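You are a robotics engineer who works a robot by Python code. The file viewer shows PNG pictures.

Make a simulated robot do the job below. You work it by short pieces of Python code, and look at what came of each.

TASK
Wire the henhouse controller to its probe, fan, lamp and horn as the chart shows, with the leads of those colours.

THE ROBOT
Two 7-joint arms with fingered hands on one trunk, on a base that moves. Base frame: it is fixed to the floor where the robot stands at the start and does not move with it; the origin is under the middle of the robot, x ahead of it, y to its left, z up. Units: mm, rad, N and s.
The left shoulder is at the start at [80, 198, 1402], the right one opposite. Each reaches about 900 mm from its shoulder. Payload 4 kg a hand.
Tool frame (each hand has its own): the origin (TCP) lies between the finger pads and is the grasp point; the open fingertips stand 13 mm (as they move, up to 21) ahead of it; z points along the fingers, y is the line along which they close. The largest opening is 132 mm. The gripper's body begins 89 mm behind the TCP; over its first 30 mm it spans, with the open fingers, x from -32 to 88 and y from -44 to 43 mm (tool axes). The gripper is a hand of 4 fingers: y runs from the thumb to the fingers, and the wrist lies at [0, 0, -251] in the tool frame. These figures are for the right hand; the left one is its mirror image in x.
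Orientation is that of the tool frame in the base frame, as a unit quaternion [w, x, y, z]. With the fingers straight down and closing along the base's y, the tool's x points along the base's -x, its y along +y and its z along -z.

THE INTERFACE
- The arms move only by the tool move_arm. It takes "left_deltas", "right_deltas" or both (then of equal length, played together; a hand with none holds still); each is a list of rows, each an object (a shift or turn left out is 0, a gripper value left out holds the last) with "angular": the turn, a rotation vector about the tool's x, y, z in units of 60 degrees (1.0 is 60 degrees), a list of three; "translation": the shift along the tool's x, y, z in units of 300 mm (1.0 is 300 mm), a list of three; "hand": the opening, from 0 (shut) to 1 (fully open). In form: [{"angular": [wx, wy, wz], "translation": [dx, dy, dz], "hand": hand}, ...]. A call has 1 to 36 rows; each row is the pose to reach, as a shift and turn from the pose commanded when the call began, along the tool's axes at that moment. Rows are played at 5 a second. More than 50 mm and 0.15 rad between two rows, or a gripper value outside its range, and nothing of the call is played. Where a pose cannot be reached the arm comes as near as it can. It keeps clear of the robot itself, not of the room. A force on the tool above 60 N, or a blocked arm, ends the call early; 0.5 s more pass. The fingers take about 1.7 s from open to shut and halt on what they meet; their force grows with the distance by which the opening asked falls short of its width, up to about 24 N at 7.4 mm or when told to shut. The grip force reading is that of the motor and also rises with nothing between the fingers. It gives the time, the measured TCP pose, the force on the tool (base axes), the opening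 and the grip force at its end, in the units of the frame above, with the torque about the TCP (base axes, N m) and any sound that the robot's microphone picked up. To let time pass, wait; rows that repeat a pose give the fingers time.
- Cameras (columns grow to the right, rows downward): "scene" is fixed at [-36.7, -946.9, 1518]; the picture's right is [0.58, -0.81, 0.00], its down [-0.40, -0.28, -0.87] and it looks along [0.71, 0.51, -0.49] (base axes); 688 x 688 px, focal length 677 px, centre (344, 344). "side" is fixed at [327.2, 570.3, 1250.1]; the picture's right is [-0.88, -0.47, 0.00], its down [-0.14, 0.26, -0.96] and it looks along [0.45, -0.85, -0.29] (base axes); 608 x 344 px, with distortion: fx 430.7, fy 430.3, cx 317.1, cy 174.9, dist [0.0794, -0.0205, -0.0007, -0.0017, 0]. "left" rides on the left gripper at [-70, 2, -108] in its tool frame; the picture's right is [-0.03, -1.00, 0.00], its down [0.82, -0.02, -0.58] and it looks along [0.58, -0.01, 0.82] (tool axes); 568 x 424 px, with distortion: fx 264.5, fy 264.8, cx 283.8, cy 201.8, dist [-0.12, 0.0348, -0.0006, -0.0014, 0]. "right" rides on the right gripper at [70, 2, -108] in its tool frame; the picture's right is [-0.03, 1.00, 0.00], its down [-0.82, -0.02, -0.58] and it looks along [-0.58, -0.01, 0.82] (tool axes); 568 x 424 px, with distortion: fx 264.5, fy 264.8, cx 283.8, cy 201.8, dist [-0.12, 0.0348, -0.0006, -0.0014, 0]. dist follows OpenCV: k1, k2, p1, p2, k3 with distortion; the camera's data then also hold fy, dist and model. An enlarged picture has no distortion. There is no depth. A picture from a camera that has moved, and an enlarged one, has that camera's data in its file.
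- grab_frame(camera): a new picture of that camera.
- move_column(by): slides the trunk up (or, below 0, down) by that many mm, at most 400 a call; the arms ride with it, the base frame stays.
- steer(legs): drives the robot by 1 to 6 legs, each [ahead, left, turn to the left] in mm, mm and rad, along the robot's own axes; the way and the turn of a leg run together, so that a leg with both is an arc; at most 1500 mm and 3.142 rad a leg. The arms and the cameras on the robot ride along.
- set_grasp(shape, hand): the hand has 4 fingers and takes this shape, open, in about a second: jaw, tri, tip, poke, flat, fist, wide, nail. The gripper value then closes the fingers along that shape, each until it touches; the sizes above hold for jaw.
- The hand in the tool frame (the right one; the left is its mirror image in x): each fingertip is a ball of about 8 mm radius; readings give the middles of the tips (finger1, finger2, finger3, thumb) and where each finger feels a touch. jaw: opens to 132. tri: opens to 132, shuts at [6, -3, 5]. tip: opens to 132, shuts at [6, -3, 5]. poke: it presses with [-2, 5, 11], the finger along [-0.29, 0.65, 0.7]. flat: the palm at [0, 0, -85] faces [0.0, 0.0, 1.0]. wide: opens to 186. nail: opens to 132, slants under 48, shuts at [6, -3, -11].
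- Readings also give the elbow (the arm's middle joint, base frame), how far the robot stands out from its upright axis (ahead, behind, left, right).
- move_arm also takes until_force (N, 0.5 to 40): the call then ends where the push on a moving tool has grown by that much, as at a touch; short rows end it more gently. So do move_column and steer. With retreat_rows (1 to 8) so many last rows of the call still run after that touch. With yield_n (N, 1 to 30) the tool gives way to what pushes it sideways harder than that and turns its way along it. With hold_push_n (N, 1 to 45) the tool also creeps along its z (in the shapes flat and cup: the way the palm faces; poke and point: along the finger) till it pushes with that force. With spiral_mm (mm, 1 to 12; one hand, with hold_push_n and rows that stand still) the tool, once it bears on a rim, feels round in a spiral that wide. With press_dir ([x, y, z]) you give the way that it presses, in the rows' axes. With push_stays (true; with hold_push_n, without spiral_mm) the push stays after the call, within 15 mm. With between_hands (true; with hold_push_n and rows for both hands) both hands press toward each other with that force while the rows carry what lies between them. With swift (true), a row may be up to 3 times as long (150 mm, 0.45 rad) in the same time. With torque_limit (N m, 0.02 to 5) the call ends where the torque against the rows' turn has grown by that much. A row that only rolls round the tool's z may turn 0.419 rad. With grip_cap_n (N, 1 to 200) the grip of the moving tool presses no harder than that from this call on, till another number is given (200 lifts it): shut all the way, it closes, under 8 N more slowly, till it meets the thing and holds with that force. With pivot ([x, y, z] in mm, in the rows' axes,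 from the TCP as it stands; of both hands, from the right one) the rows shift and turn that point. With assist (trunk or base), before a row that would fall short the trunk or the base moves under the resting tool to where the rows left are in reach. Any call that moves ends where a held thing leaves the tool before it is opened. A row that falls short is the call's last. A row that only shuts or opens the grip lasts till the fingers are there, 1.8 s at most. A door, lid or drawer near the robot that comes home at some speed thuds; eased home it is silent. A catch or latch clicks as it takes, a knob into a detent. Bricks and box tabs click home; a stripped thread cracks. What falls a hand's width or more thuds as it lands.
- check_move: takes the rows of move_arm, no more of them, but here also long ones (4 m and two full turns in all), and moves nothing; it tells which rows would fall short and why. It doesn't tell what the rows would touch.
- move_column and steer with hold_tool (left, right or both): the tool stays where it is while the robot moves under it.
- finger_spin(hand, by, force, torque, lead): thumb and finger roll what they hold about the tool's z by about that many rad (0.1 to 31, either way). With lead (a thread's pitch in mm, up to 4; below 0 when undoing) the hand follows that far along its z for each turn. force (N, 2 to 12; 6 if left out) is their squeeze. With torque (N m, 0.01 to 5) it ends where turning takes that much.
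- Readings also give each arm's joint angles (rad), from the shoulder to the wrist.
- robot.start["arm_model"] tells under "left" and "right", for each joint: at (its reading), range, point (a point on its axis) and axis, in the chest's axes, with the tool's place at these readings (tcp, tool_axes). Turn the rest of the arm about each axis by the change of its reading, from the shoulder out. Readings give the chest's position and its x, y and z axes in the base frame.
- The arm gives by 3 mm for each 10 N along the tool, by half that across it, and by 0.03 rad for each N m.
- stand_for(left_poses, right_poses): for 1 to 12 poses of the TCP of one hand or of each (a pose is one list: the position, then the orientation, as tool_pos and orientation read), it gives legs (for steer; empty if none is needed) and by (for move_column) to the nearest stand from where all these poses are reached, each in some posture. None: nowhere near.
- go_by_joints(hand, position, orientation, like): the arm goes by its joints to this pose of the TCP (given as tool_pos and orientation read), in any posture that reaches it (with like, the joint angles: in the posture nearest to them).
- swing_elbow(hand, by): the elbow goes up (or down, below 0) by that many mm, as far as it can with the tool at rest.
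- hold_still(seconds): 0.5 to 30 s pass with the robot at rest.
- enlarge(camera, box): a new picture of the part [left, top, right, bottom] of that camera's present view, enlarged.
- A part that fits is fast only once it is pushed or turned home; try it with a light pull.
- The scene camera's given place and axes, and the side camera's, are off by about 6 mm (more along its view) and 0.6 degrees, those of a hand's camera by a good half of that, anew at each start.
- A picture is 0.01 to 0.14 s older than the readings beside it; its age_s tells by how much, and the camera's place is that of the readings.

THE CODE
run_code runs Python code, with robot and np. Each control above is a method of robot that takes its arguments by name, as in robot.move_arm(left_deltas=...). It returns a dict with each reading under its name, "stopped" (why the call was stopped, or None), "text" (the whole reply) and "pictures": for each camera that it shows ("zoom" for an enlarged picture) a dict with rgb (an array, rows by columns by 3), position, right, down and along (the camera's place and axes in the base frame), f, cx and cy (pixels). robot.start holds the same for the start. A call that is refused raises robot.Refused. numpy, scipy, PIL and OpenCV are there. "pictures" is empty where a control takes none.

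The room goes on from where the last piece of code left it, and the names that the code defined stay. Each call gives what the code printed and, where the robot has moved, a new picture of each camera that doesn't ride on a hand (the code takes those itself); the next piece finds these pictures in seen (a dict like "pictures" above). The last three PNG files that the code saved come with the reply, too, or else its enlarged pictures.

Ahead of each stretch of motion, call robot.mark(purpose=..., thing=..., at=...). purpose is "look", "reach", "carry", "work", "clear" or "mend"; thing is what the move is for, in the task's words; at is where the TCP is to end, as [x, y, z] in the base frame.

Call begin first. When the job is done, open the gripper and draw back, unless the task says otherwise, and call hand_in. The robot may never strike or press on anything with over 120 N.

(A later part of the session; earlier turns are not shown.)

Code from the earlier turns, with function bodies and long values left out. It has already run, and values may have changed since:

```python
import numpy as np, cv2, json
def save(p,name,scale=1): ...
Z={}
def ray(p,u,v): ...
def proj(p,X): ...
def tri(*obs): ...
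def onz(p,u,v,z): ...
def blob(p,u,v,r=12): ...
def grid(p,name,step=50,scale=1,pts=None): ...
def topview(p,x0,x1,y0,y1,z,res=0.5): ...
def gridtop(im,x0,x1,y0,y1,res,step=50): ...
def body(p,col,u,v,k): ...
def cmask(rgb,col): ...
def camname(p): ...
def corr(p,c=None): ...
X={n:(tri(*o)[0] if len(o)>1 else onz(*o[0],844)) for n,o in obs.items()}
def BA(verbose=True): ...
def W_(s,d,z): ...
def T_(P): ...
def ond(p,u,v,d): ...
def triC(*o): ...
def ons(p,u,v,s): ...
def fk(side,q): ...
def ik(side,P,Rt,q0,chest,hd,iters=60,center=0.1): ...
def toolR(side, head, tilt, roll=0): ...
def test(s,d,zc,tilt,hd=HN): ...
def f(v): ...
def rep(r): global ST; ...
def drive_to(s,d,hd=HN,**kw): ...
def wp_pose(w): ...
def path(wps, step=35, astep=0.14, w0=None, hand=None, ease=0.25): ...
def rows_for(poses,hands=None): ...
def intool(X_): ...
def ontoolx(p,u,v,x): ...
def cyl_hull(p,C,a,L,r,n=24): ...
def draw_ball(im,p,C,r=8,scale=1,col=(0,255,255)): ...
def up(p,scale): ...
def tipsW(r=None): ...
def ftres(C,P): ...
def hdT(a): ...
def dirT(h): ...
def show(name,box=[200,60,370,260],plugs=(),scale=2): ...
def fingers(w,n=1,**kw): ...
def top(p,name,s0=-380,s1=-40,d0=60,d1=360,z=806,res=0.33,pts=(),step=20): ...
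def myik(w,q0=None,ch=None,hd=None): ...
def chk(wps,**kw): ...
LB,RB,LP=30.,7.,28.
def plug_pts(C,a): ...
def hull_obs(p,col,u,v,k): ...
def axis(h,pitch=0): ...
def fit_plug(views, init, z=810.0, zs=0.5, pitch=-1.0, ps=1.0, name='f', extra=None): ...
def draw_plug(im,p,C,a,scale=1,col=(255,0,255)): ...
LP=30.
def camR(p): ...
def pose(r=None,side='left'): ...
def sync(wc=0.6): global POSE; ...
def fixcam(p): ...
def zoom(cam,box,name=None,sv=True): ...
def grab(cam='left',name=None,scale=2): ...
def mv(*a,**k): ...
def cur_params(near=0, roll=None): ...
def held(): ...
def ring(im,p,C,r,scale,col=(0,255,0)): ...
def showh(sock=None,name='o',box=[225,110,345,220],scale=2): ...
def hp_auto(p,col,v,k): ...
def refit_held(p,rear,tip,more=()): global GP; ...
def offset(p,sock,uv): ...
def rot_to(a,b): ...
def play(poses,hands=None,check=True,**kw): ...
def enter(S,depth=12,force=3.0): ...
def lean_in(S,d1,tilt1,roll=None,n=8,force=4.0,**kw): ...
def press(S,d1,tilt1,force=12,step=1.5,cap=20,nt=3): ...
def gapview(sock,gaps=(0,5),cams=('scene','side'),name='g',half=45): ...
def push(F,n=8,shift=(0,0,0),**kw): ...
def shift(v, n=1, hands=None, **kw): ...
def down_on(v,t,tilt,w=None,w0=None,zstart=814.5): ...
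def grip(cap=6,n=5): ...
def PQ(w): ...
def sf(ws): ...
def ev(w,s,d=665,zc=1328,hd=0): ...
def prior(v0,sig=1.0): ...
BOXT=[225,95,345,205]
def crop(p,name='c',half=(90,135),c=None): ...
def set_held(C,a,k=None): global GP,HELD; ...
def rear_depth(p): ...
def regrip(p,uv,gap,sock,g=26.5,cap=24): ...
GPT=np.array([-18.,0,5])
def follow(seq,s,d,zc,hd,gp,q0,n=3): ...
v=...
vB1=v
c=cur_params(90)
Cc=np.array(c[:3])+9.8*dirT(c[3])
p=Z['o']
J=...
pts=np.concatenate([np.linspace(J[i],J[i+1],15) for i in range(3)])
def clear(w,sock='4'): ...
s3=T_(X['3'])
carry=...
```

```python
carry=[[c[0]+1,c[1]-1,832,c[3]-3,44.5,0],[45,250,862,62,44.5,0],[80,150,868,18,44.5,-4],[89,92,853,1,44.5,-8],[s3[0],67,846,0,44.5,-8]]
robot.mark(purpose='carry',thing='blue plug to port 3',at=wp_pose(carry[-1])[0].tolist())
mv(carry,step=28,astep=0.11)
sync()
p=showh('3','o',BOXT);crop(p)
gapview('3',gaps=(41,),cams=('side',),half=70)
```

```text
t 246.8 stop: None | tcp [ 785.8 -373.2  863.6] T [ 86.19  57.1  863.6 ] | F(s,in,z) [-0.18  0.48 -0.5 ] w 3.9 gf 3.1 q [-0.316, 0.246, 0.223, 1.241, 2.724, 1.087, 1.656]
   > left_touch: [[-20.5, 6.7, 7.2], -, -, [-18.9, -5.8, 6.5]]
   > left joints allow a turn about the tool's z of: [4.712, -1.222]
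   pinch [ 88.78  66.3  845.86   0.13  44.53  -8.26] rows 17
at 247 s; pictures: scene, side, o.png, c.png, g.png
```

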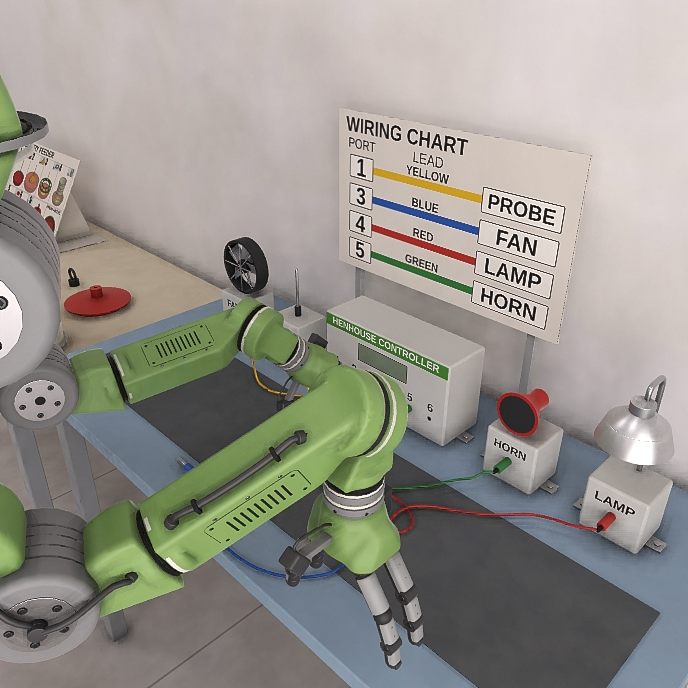

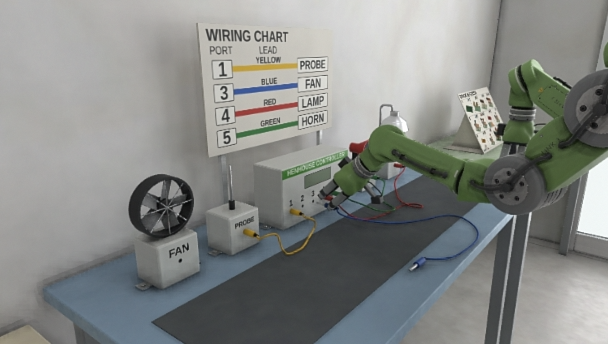

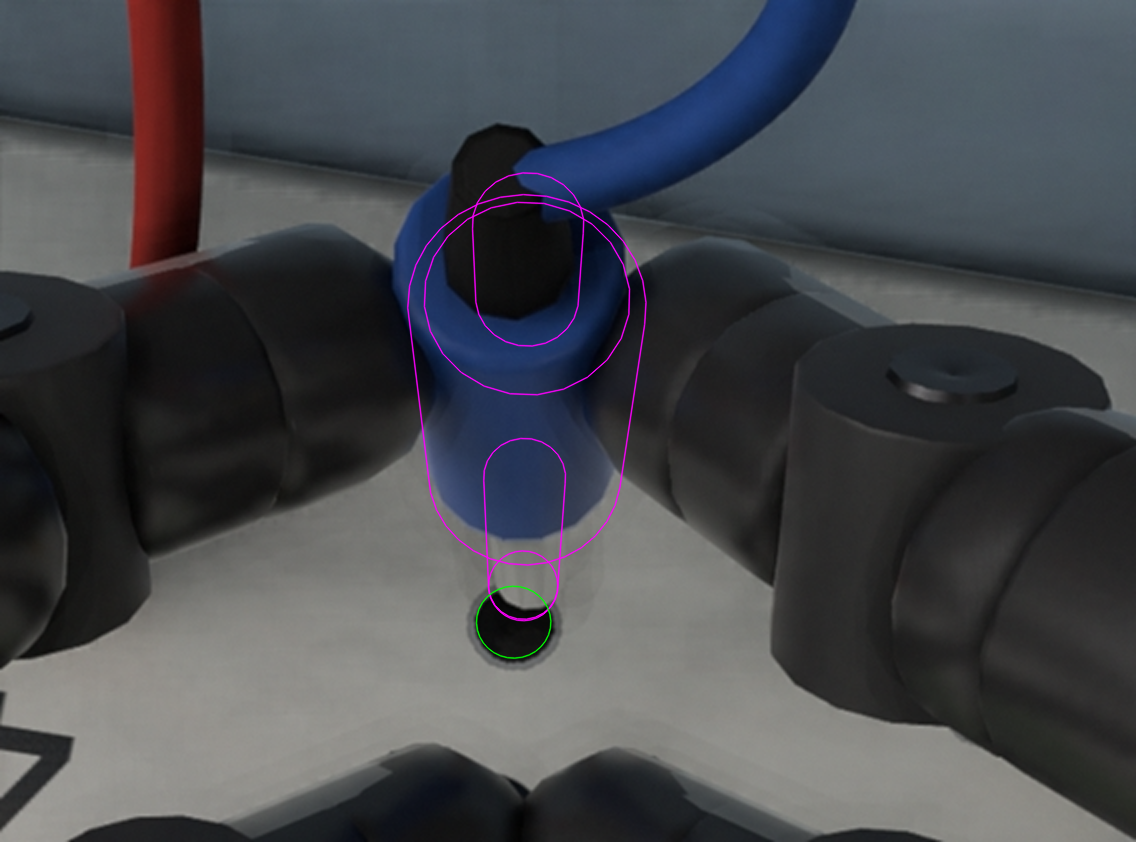

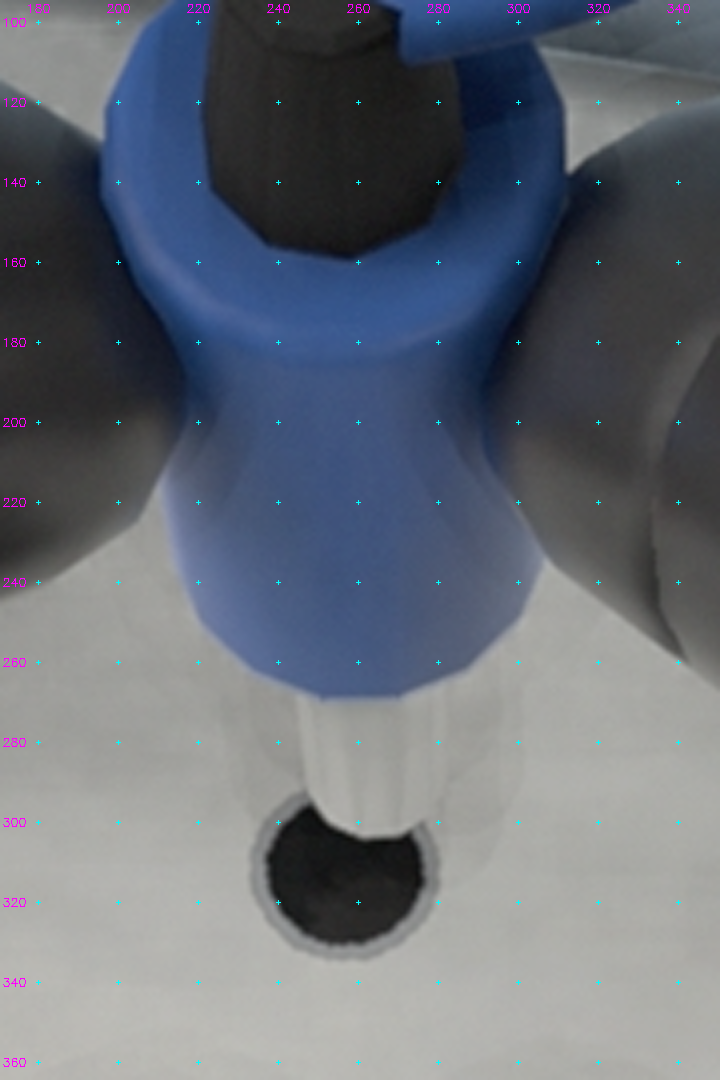

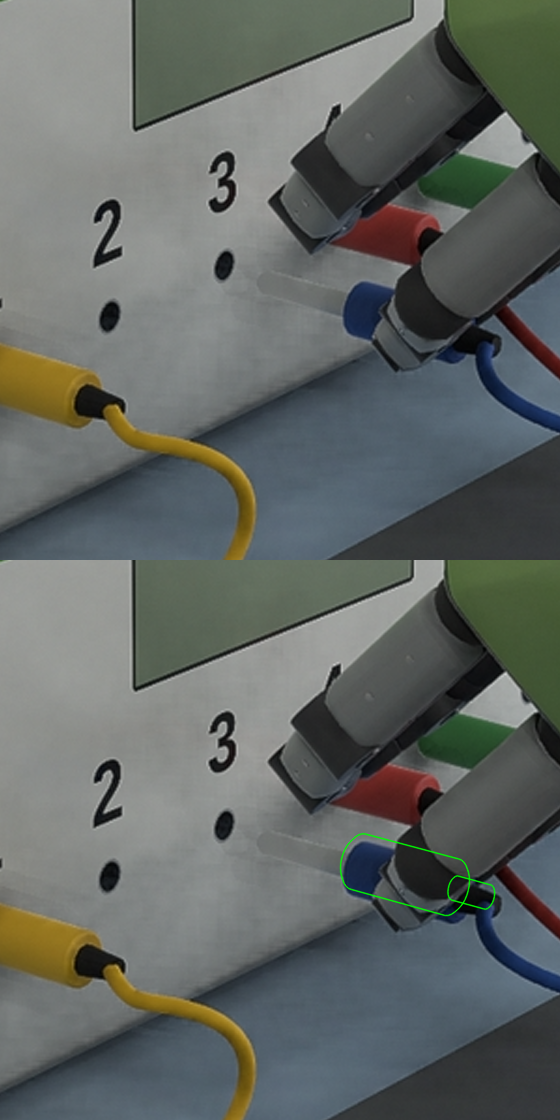

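```python
p=Z['o']
refit_held(p,np.array([254.,131.]),np.array([263.,287.5]))
S=offset(p,'3',(256.8,312));SK=S
robot.mark(purpose='work',thing='blue plug into port 3',at=wp_pose([S[0],25,S[2],0,72,-10])[0].tolist())
r=enter(S,depth=12)
sync();c=cur_params(0);print(c);p=showh('3','o0',BOXT)
depth=HELD['g']+LP-c[1];print('depth',depth)
gapview('3',gaps=(0,18),cams=('side',),half=50)
```

```text
refit [-0.16 -0.97 -1.69  1.73  1.2 ]
held [-20.5    0.97   7.81] [ 0.73 -0.02  0.68] g 24.6 lean 43.2
socket seen [ 89.83  -0.   845.68] map [ 89.96   0.02 845.42] tip [ 88.73  12.03 845.41] plug heading,pitch 1.7 1.2
t 248.8 stop: None | tcp [ 808.1 -376.4  865.5] T [ 85.58  34.58 865.5 ] | F(s,in,z) [ 0.58 -0.41 -0.8 ] w 4.1 gf 2.6 q [-0.29, 0.34, 0.202, 1.145, 2.779, 1.082, 1.587]
   > left_touch: [[-20.1, 6.8, 6.5], -, -, [-19.3, -5.4, 6.9]]
   > left joints allow a turn about the tool's z of: [4.538, -1.396]
   pinch [ 89.08  44.32 846.13  -1.54  43.08  -8.18] torque [0.02, 0.0, -0.07] tips [[-17.5, 12.7, 5.6], [17.9, 6.0, 3.9], [17.5, -7.1, 4.6], [-18.1, -10.7, 5.8]]
[ 90.01  44.85 845.55  -1.57  43.14  -8.11]
depth 9.774157752502518
at 249 s; pictures: scene, side, o0.png, g.png
```

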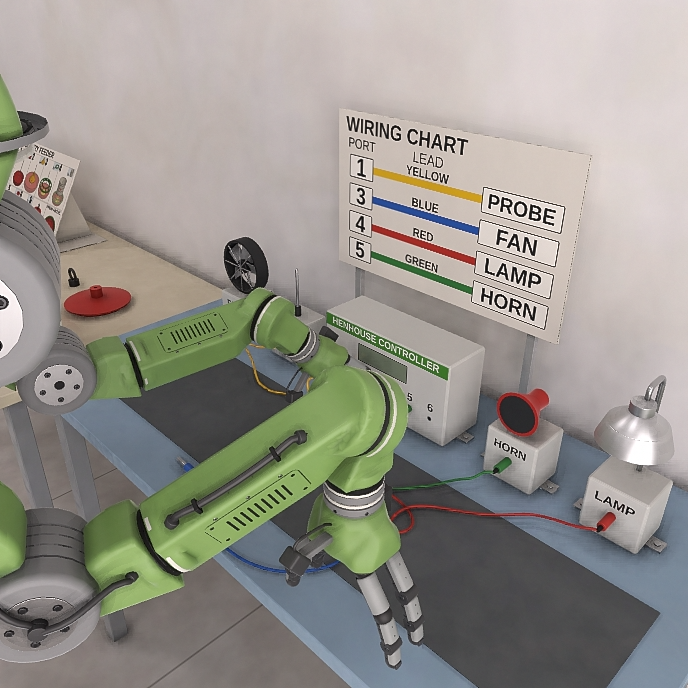

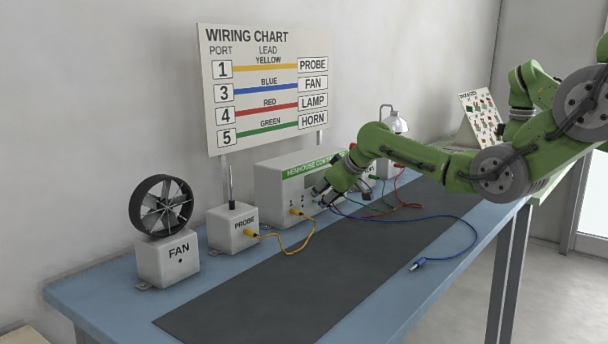

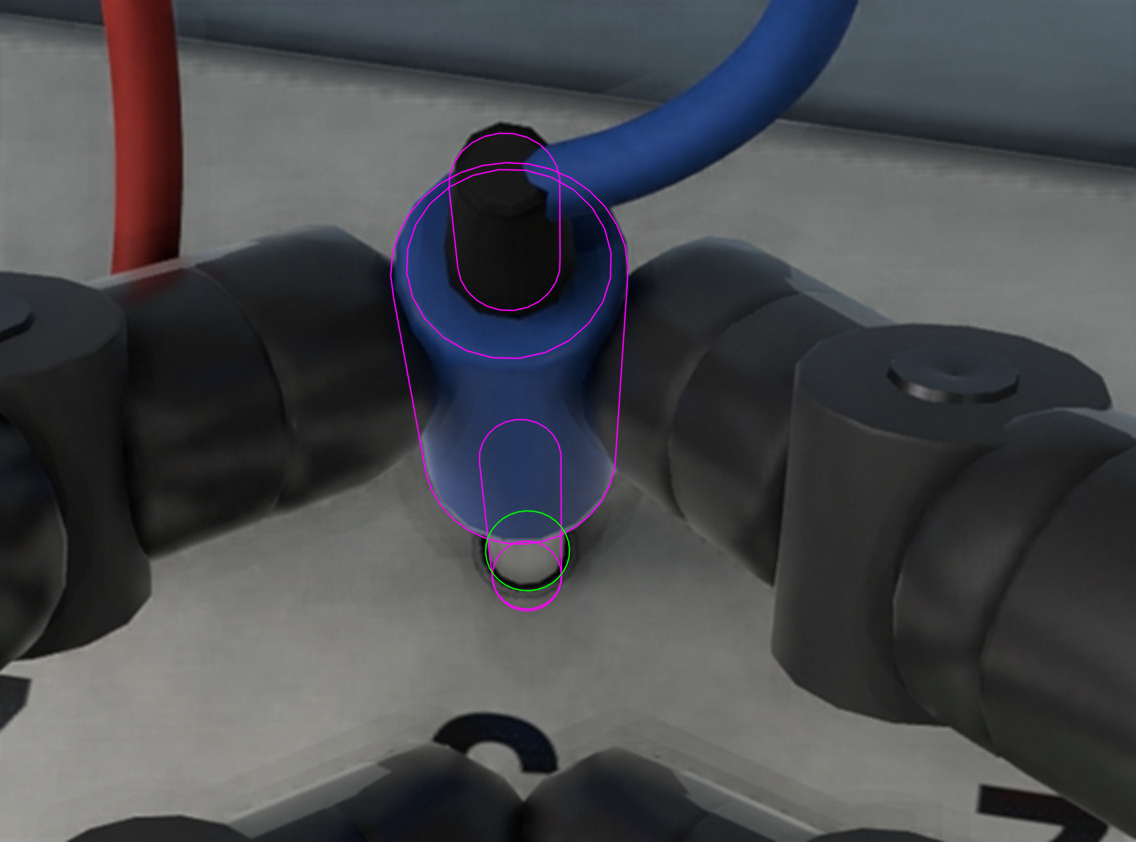

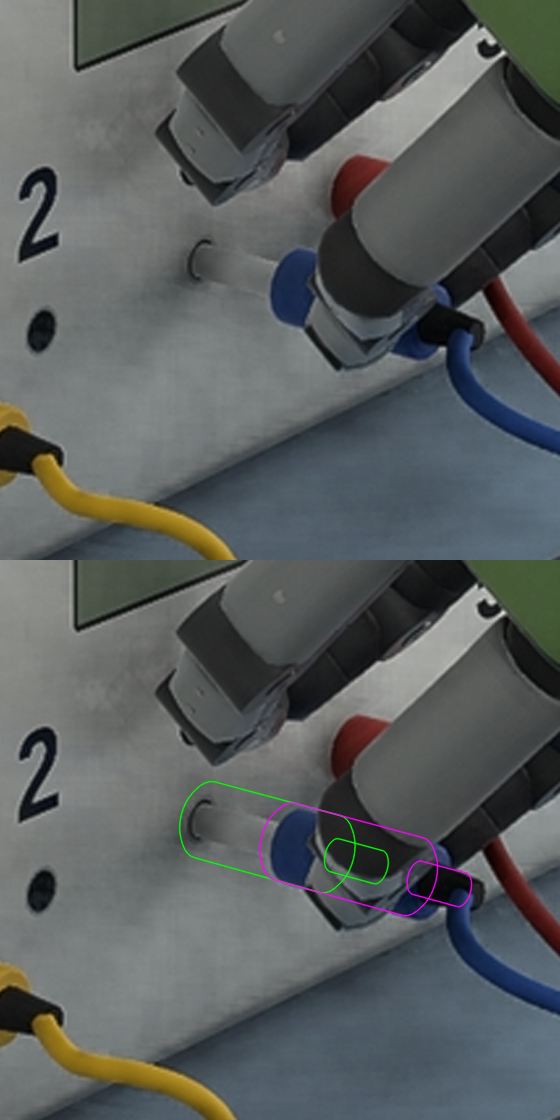

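```python
r=lean_in([S[0],0,S[2]-0.3],HELD['g']+LP-12.3,55,roll=-9,n=4,force=6)
sync();c=cur_params(0);print(c,'gap',c[1]-HELD['g'])
gap=c[1]-HELD['g']
gapview('3',gaps=(0,gap),cams=('side',),half=50,name='g0')
p=showh('3','o0',BOXT)
```

```text
t 250.1 stop: None | tcp [ 805.8 -376.5  868.6] T [ 86.06  36.83 868.6 ] | F(s,in,z) [ 0.44 -1.95  0.  ] w 4.2 gf 3.1 q [-0.314, 0.248, 0.159, 1.222, 2.745, 0.777, 1.796]
   > left_touch: [[-20.0, 6.5, 6.3], -, -, [-20.4, -5.1, 6.1]]
   > left joints allow a turn about the tool's z of: [4.887, -1.222]
   pinch [ 90.24  42.17 847.71  -1.53  55.37  -9.06] torque [0.01, 0.06, -0.02] tips [[-17.9, 12.5, 5.3], [17.9, 6.0, 3.9], [17.5, -7.1, 4.6], [-18.1, -10.7, 5.8]]
[ 90.07  41.1  848.28  -1.6   55.35  -9.05] gap 16.482136933623522
at 250 s; pictures: scene, side, g0.png, o0.png
```

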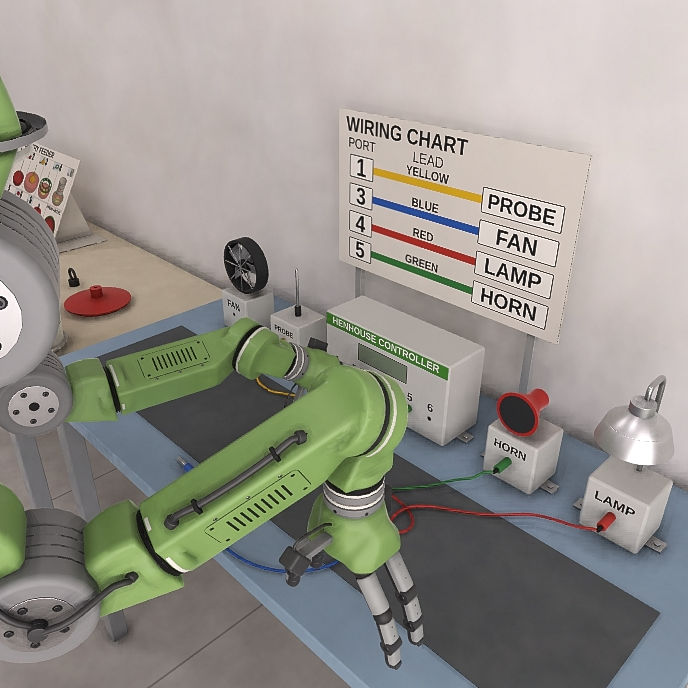

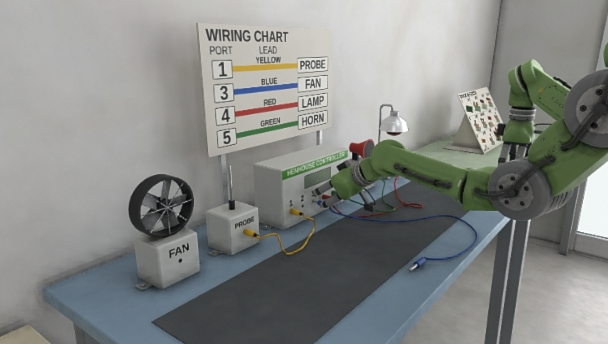

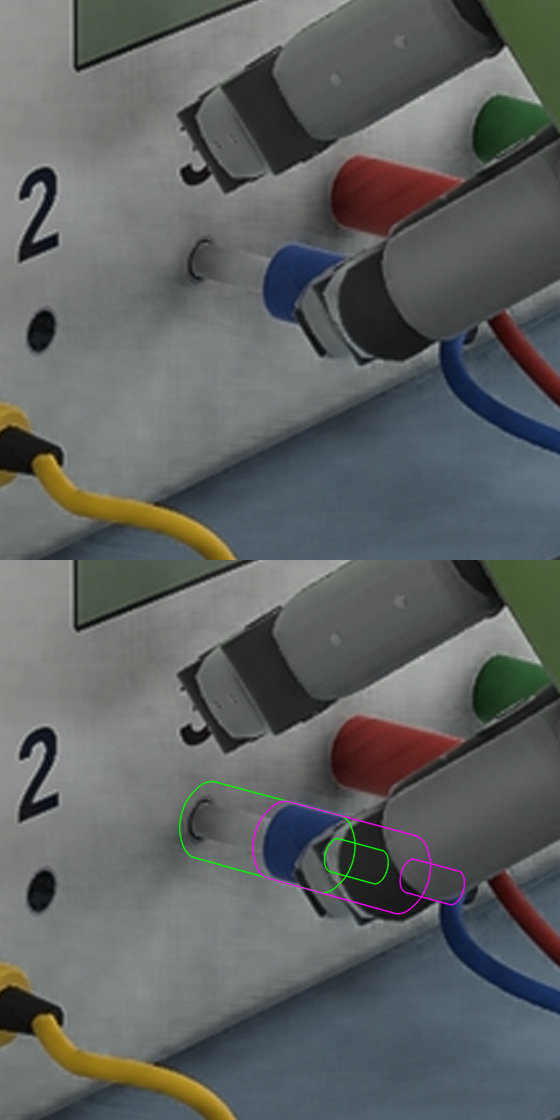

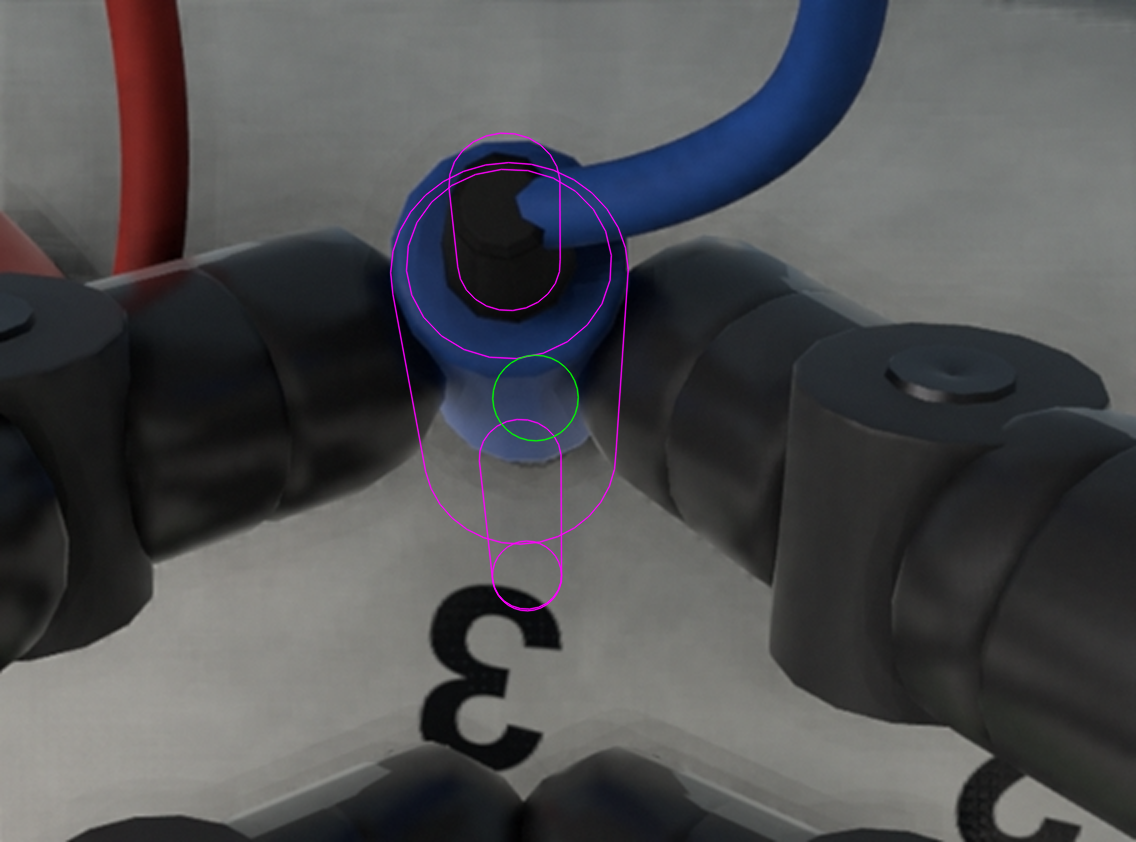

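```python
GP=GPT.copy();sync();c=cur_params(0);print(c)
gap=18.5;tgt=np.array([S[0],gap+26.5,844.3,0,71.5,-11])
ks=[0,0.05,0.25,0.5,0.75,1,1]
r=play([wp_pose(c+k*(tgt-c)) for k in ks],hands=[20/132]*len(ks),grip_cap_n=6)
sync();print(cur_params(0));p=show('o',BOXT)
gapview('3',gaps=(0,gap),cams=('side',),half=50)
```

```text
[ 88.51  41.95 851.73  -1.6   55.35  -9.05]
t 252.6 stop: None | tcp [ 799.9 -375.7  859.8] T [ 86.27  42.78 859.8 ] | F(s,in,z) [-0.57 -1.42 -0.1 ] w 19.4 gf 0.0 q [-0.372, 0.253, -0.028, 1.222, 2.122, 0.382, 2.662]
   > left joints allow a turn about the tool's z of: [6.283, -0.349]
   pinch [ 89.83  43.76 841.49  -0.04  71.49 -10.99] torque [-0.02, 0.0, 0.0] tips [[-18.7, 19.0, 5.7], [17.5, 17.6, 6.0], [18.1, -17.9, 5.3], [-18.7, -17.3, 4.9]]
[ 89.41  44.13 842.15  -0.07  71.5  -11.05]
at 253 s; pictures: scene, side, o.png, g.png
```

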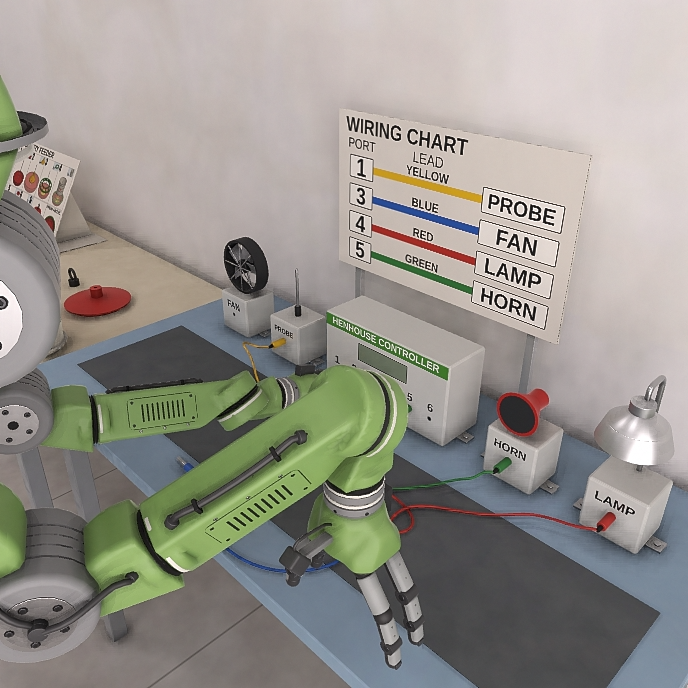

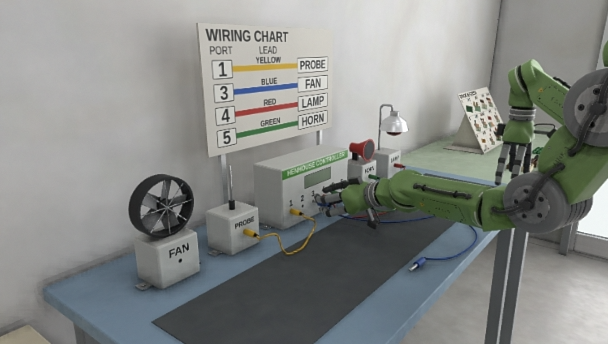

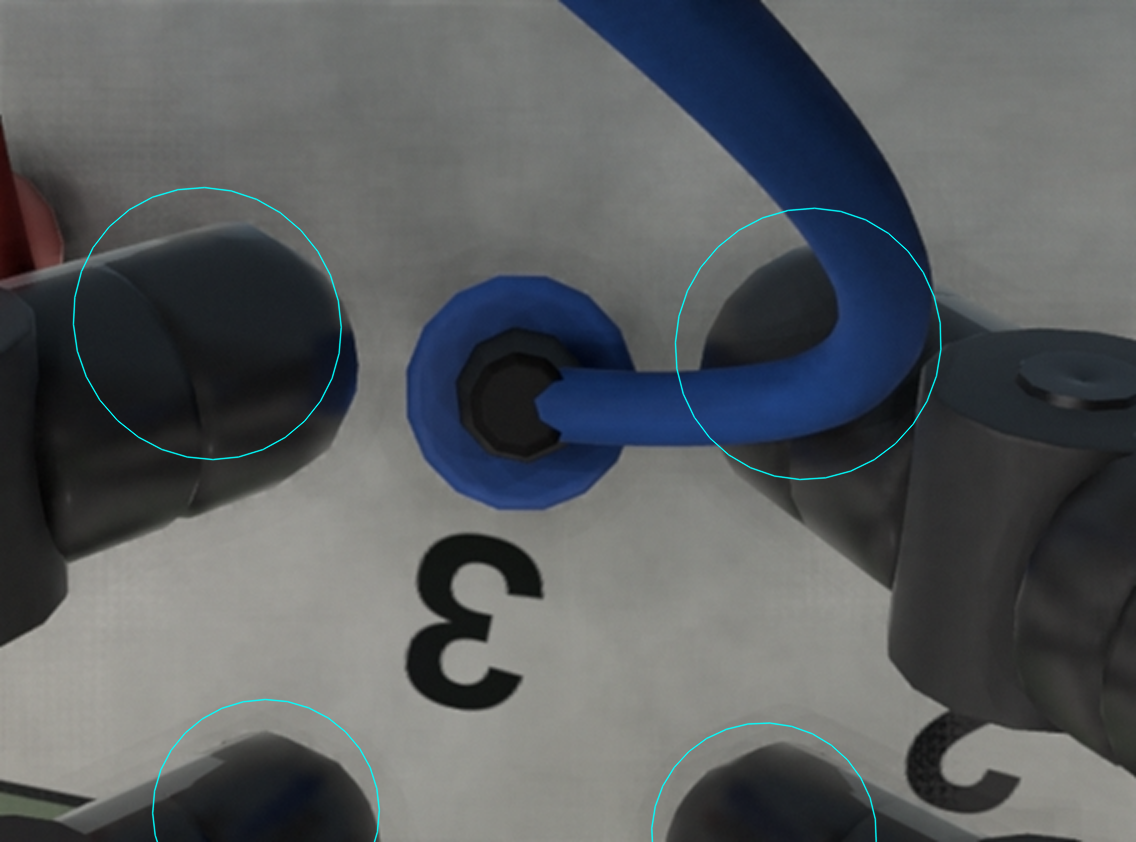

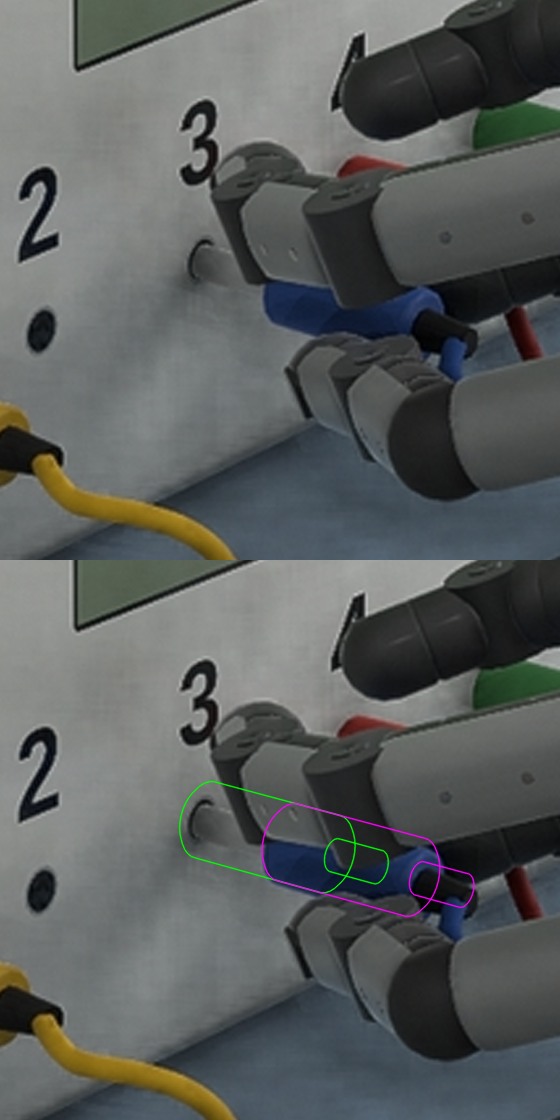

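```python
p=Z['o'];gap=19.0
Rr=T_(ond(p,260.5,196,gap+LB));S_=np.array(SK);g=26.3;k=(gap+g)/(gap+LB)
G=np.array([S_[0]+k*(Rr[0]-S_[0]),gap+g,S_[2]+k*(Rr[2]-S_[2])]);c=cur_params(0);print('rear',Rr,'target',G,'now',c)
dv=(G-c[:3]);dv[0]=0;dv*=0.85
shift(dv,2)
sync();print(cur_params(0));p=show('o',BOXT)
```

```text
rear [ 89.32  49.   843.62] target [ 89.36  45.3  843.77] now [ 89.41  44.13 842.15  -0.07  71.5  -11.05]
t 253.1 stop: None | tcp [ 798.1 -375.2  861.1] T [ 86.08  44.64 861.1 ] | F(s,in,z) [-0.48 -0.18  0.2 ] w 19.5 gf 0.0 q [-0.374, 0.25, -0.024, 1.227, 2.129, 0.387, 2.651]
   > left joints allow a turn about the tool's z of: [6.283, -0.349]
   pinch [ 89.67  45.65 842.79  -0.11  71.41 -11.1 ] torque [-0.01, -0.01, 0.02] tips [[-18.7, 19.0, 5.7], [17.5, 17.6, 6.0], [18.1, -17.9, 5.3], [-18.7, -17.3, 4.9]]
[ 89.68  46.04 844.07  -0.1   71.45 -11.05]
at 253 s; pictures: scene, side, o.png
```

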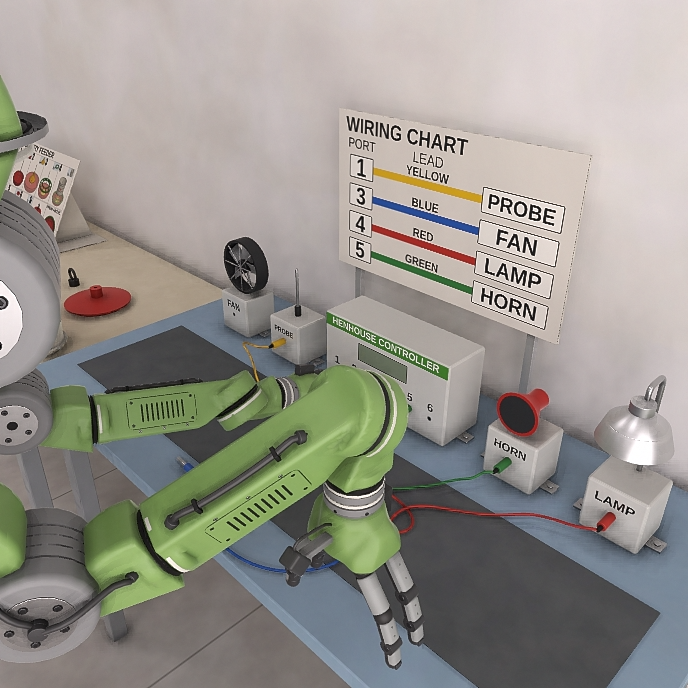

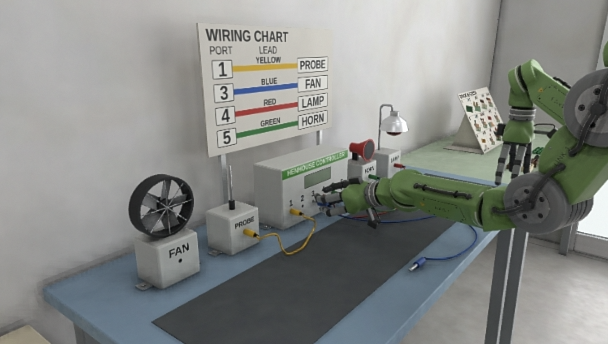

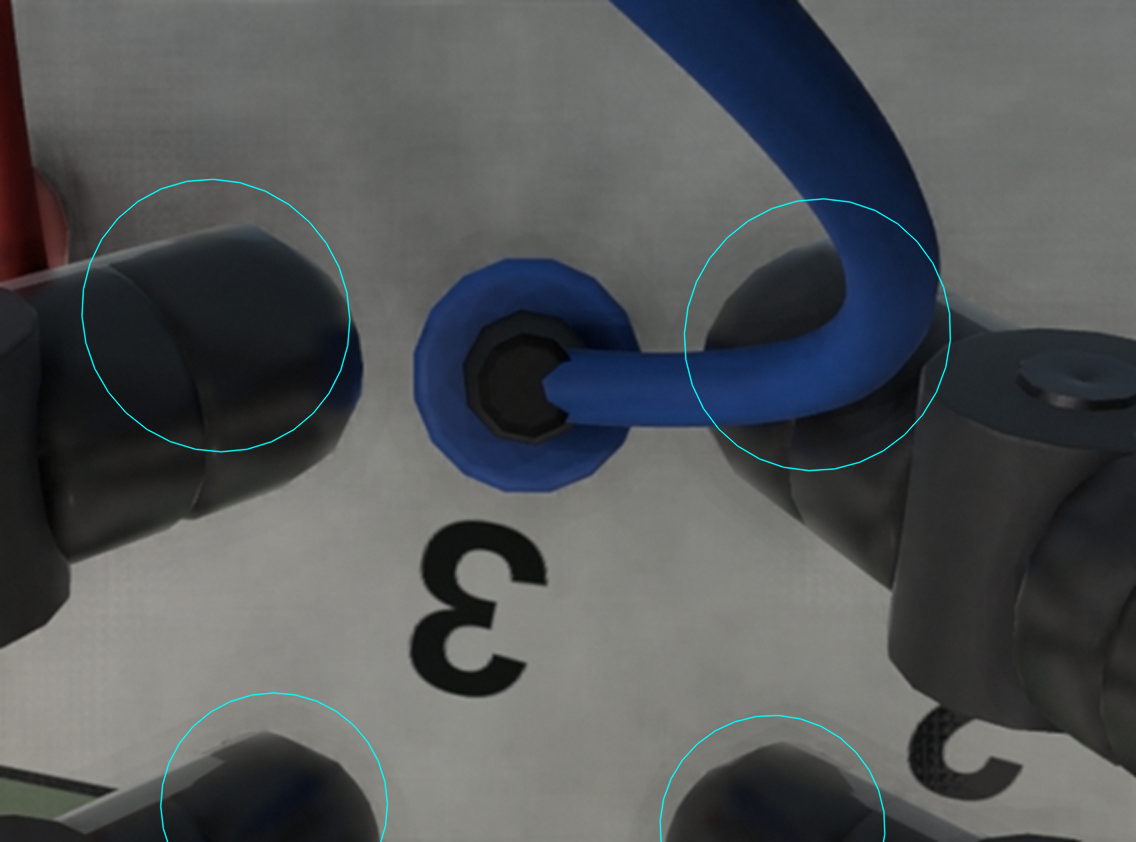

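```python
r=fingers(0,n=5,grip_cap_n=24)
p=show('o0',BOXT)
assert r['left_width']>3.5 and r['left_gripper_force']>6
r=push(21,18,shift=(0,0,1.5))
print(r.get('heard'))
sync();print(cur_params(0));p=show('o',BOXT)
gapview('3',gaps=(0,5),cams=('side',),half=50)
```

```text
t 254.7 stop: None | tcp [ 798.  -375.4  861.4] T [ 86.3   44.71 861.4 ] | F(s,in,z) [-0.15 -0.33  0.3 ] w 4.7 gf 23.6 q [-0.374, 0.248, -0.023, 1.229, 2.129, 0.387, 2.651]
   > left_touch: [[-18.2, 7.2, 5.0], -, -, [-17.4, -5.9, 5.4]]
   > left joints allow a turn about the tool's z of: [6.283, -0.349]
   tips [[-17.6, 11.3, 5.3], [18.0, 3.8, 3.8], [17.4, -5.4, 4.6], [-17.9, -12.1, 5.2]]
t 258.7 stop: None | tcp [ 818.3 -379.1  862.6] T [ 86.51  24.07 862.6 ] | F(s,in,z) [ -2.22 -17.83   3.3 ] w 5.8 gf 24.0 q [-0.354, 0.337, -0.04, 1.124, 2.135, 0.354, 2.66]
   > left_touch: [[-18.4, 6.7, 4.9], -, -, [-17.8, -6.6, 5.3]]
   > left joints allow a turn about the tool's z of: [6.283, -0.349]
   pinch [ 90.04  25.27 844.29  -0.17  70.83 -10.92] torque [0.11, 0.29, -0.12] tips [[-17.6, 11.3, 5.3], [18.0, 3.8, 3.8], [17.4, -5.4, 4.6], [-18.5, -11.5, 3.4]]
None
[ 90.25  25.38 844.23  -0.17  70.94 -10.86]
at 259 s; pictures: scene, side, o0.png, o.png, g.png
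```

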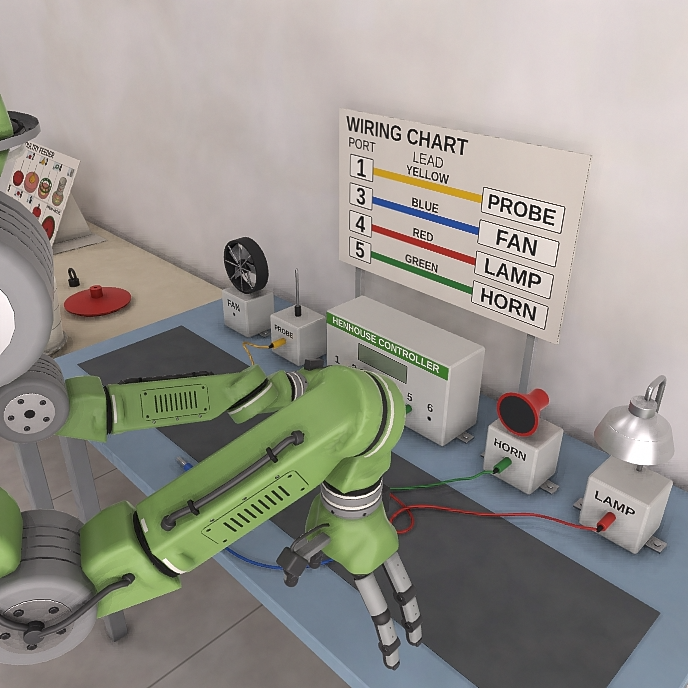

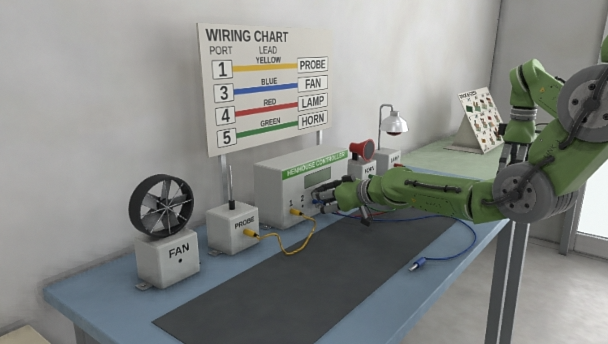

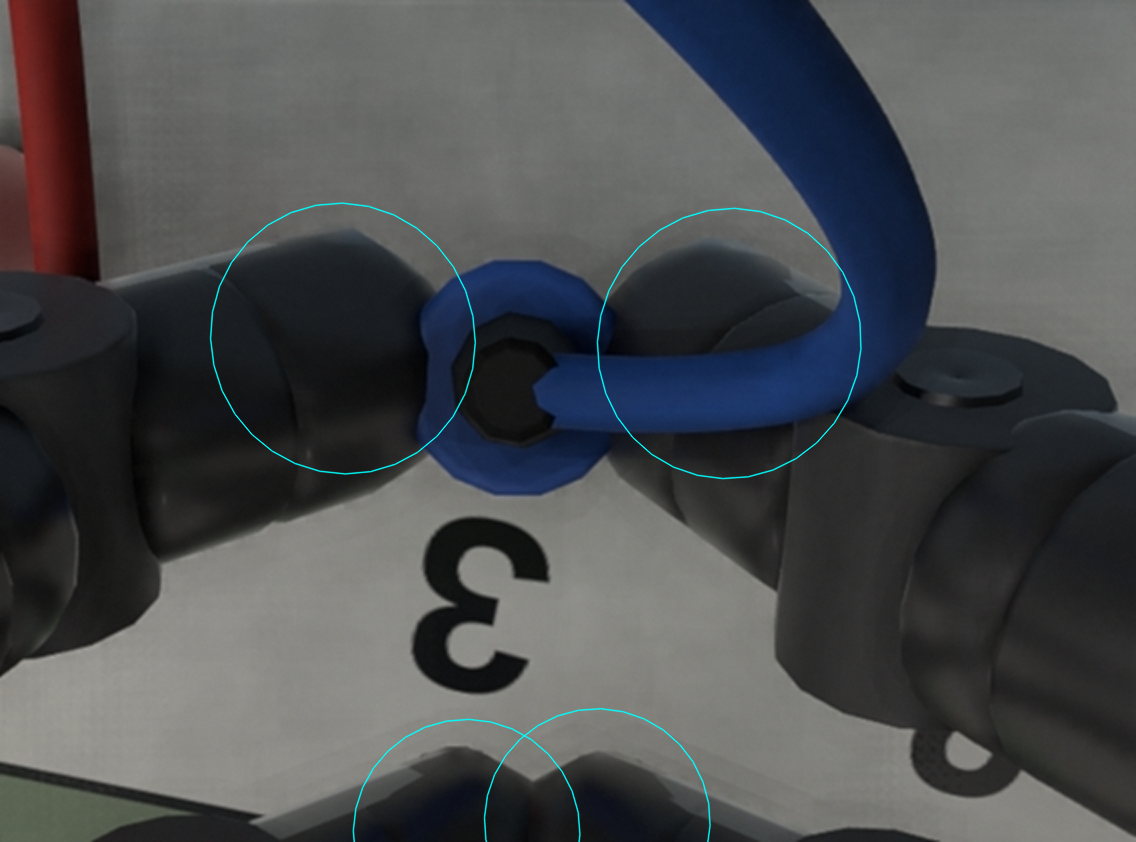

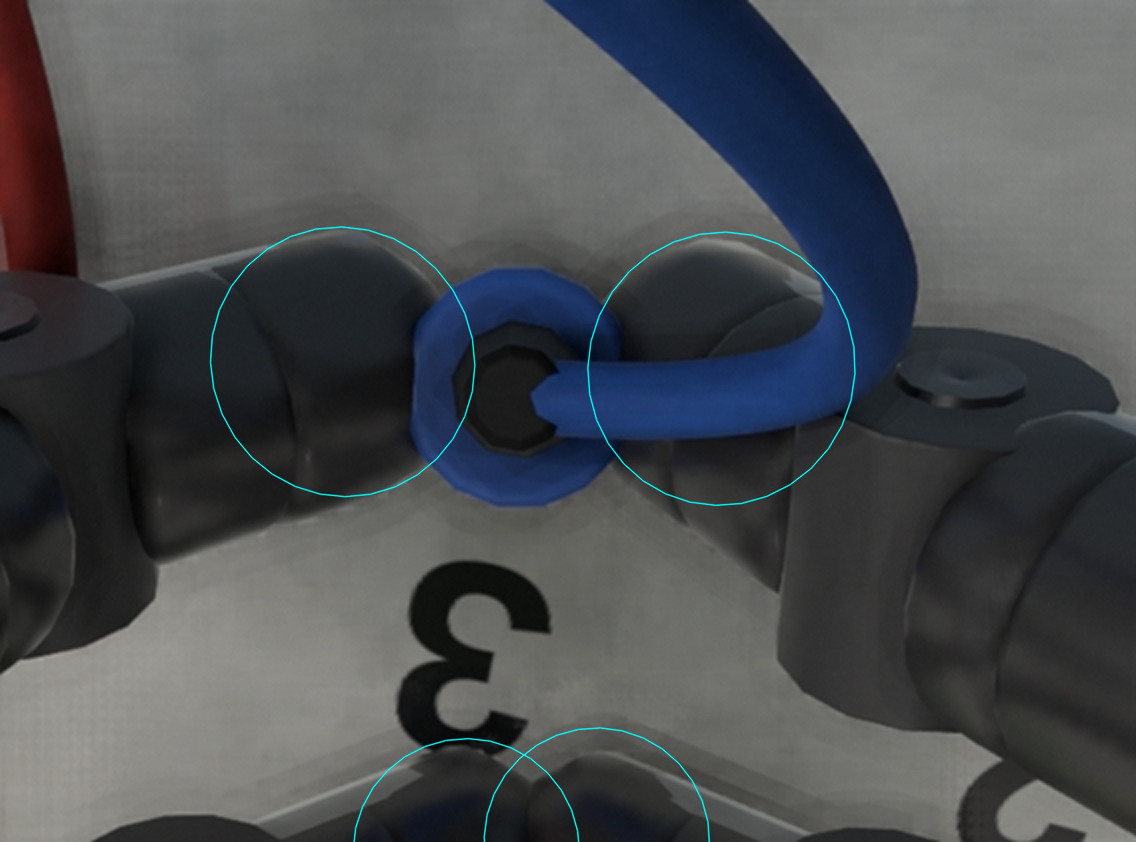

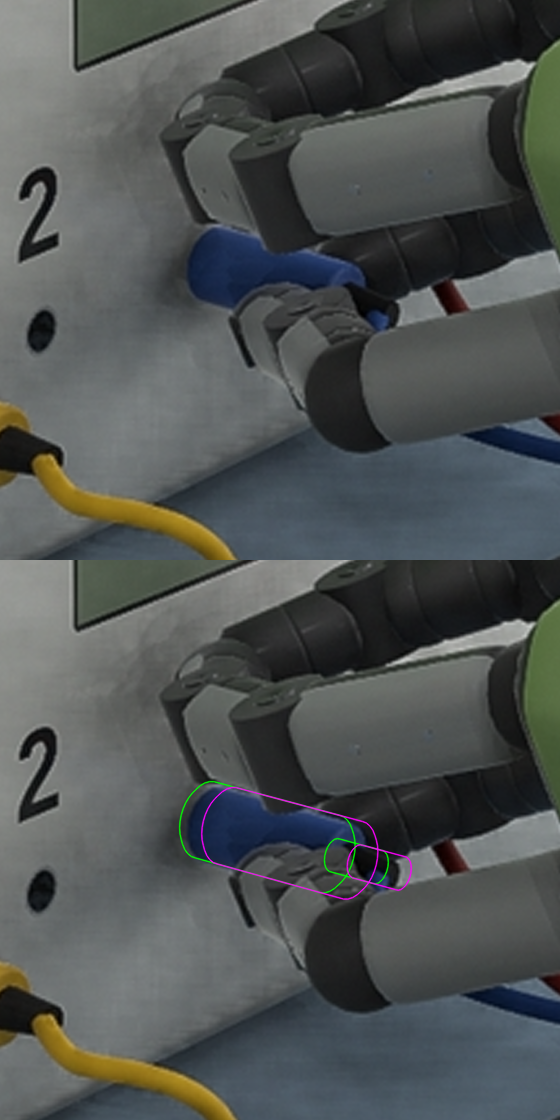

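```python
r=push(23,6,shift=(-0.3,0,0.6))
print(r.get('heard'))
sync();print(cur_params(0))
gapview('3',gaps=(0,5),cams=('side',),half=50)
```

```text
t 260.0 stop: None | tcp [ 820.9 -379.2  861.8] T [ 86.17  21.49 861.8 ] | F(s,in,z) [ -2.37 -21.71   4.9 ] w 5.9 gf 24.2 q [-0.353, 0.349, -0.042, 1.108, 2.143, 0.349, 2.655]
   > left_touch: [[-17.8, 7.1, 4.8], -, -, [-18.1, -6.0, 4.5]]
   > left joints allow a turn about the tool's z of: [6.283, -0.175]
   > heard: snap
   pinch [ 89.68  22.75 843.49  -0.08  70.65 -10.84] torque [0.07, 0.38, -0.15] tips [[-17.6, 11.3, 5.3], [18.0, 3.8, 3.8], [17.4, -5.4, 4.6], [-18.5, -11.5, 3.4]]
snap
[ 90.76  23.35 844.1   -0.2   70.77 -10.92]
at 260 s; pictures: scene, side, g.png
```

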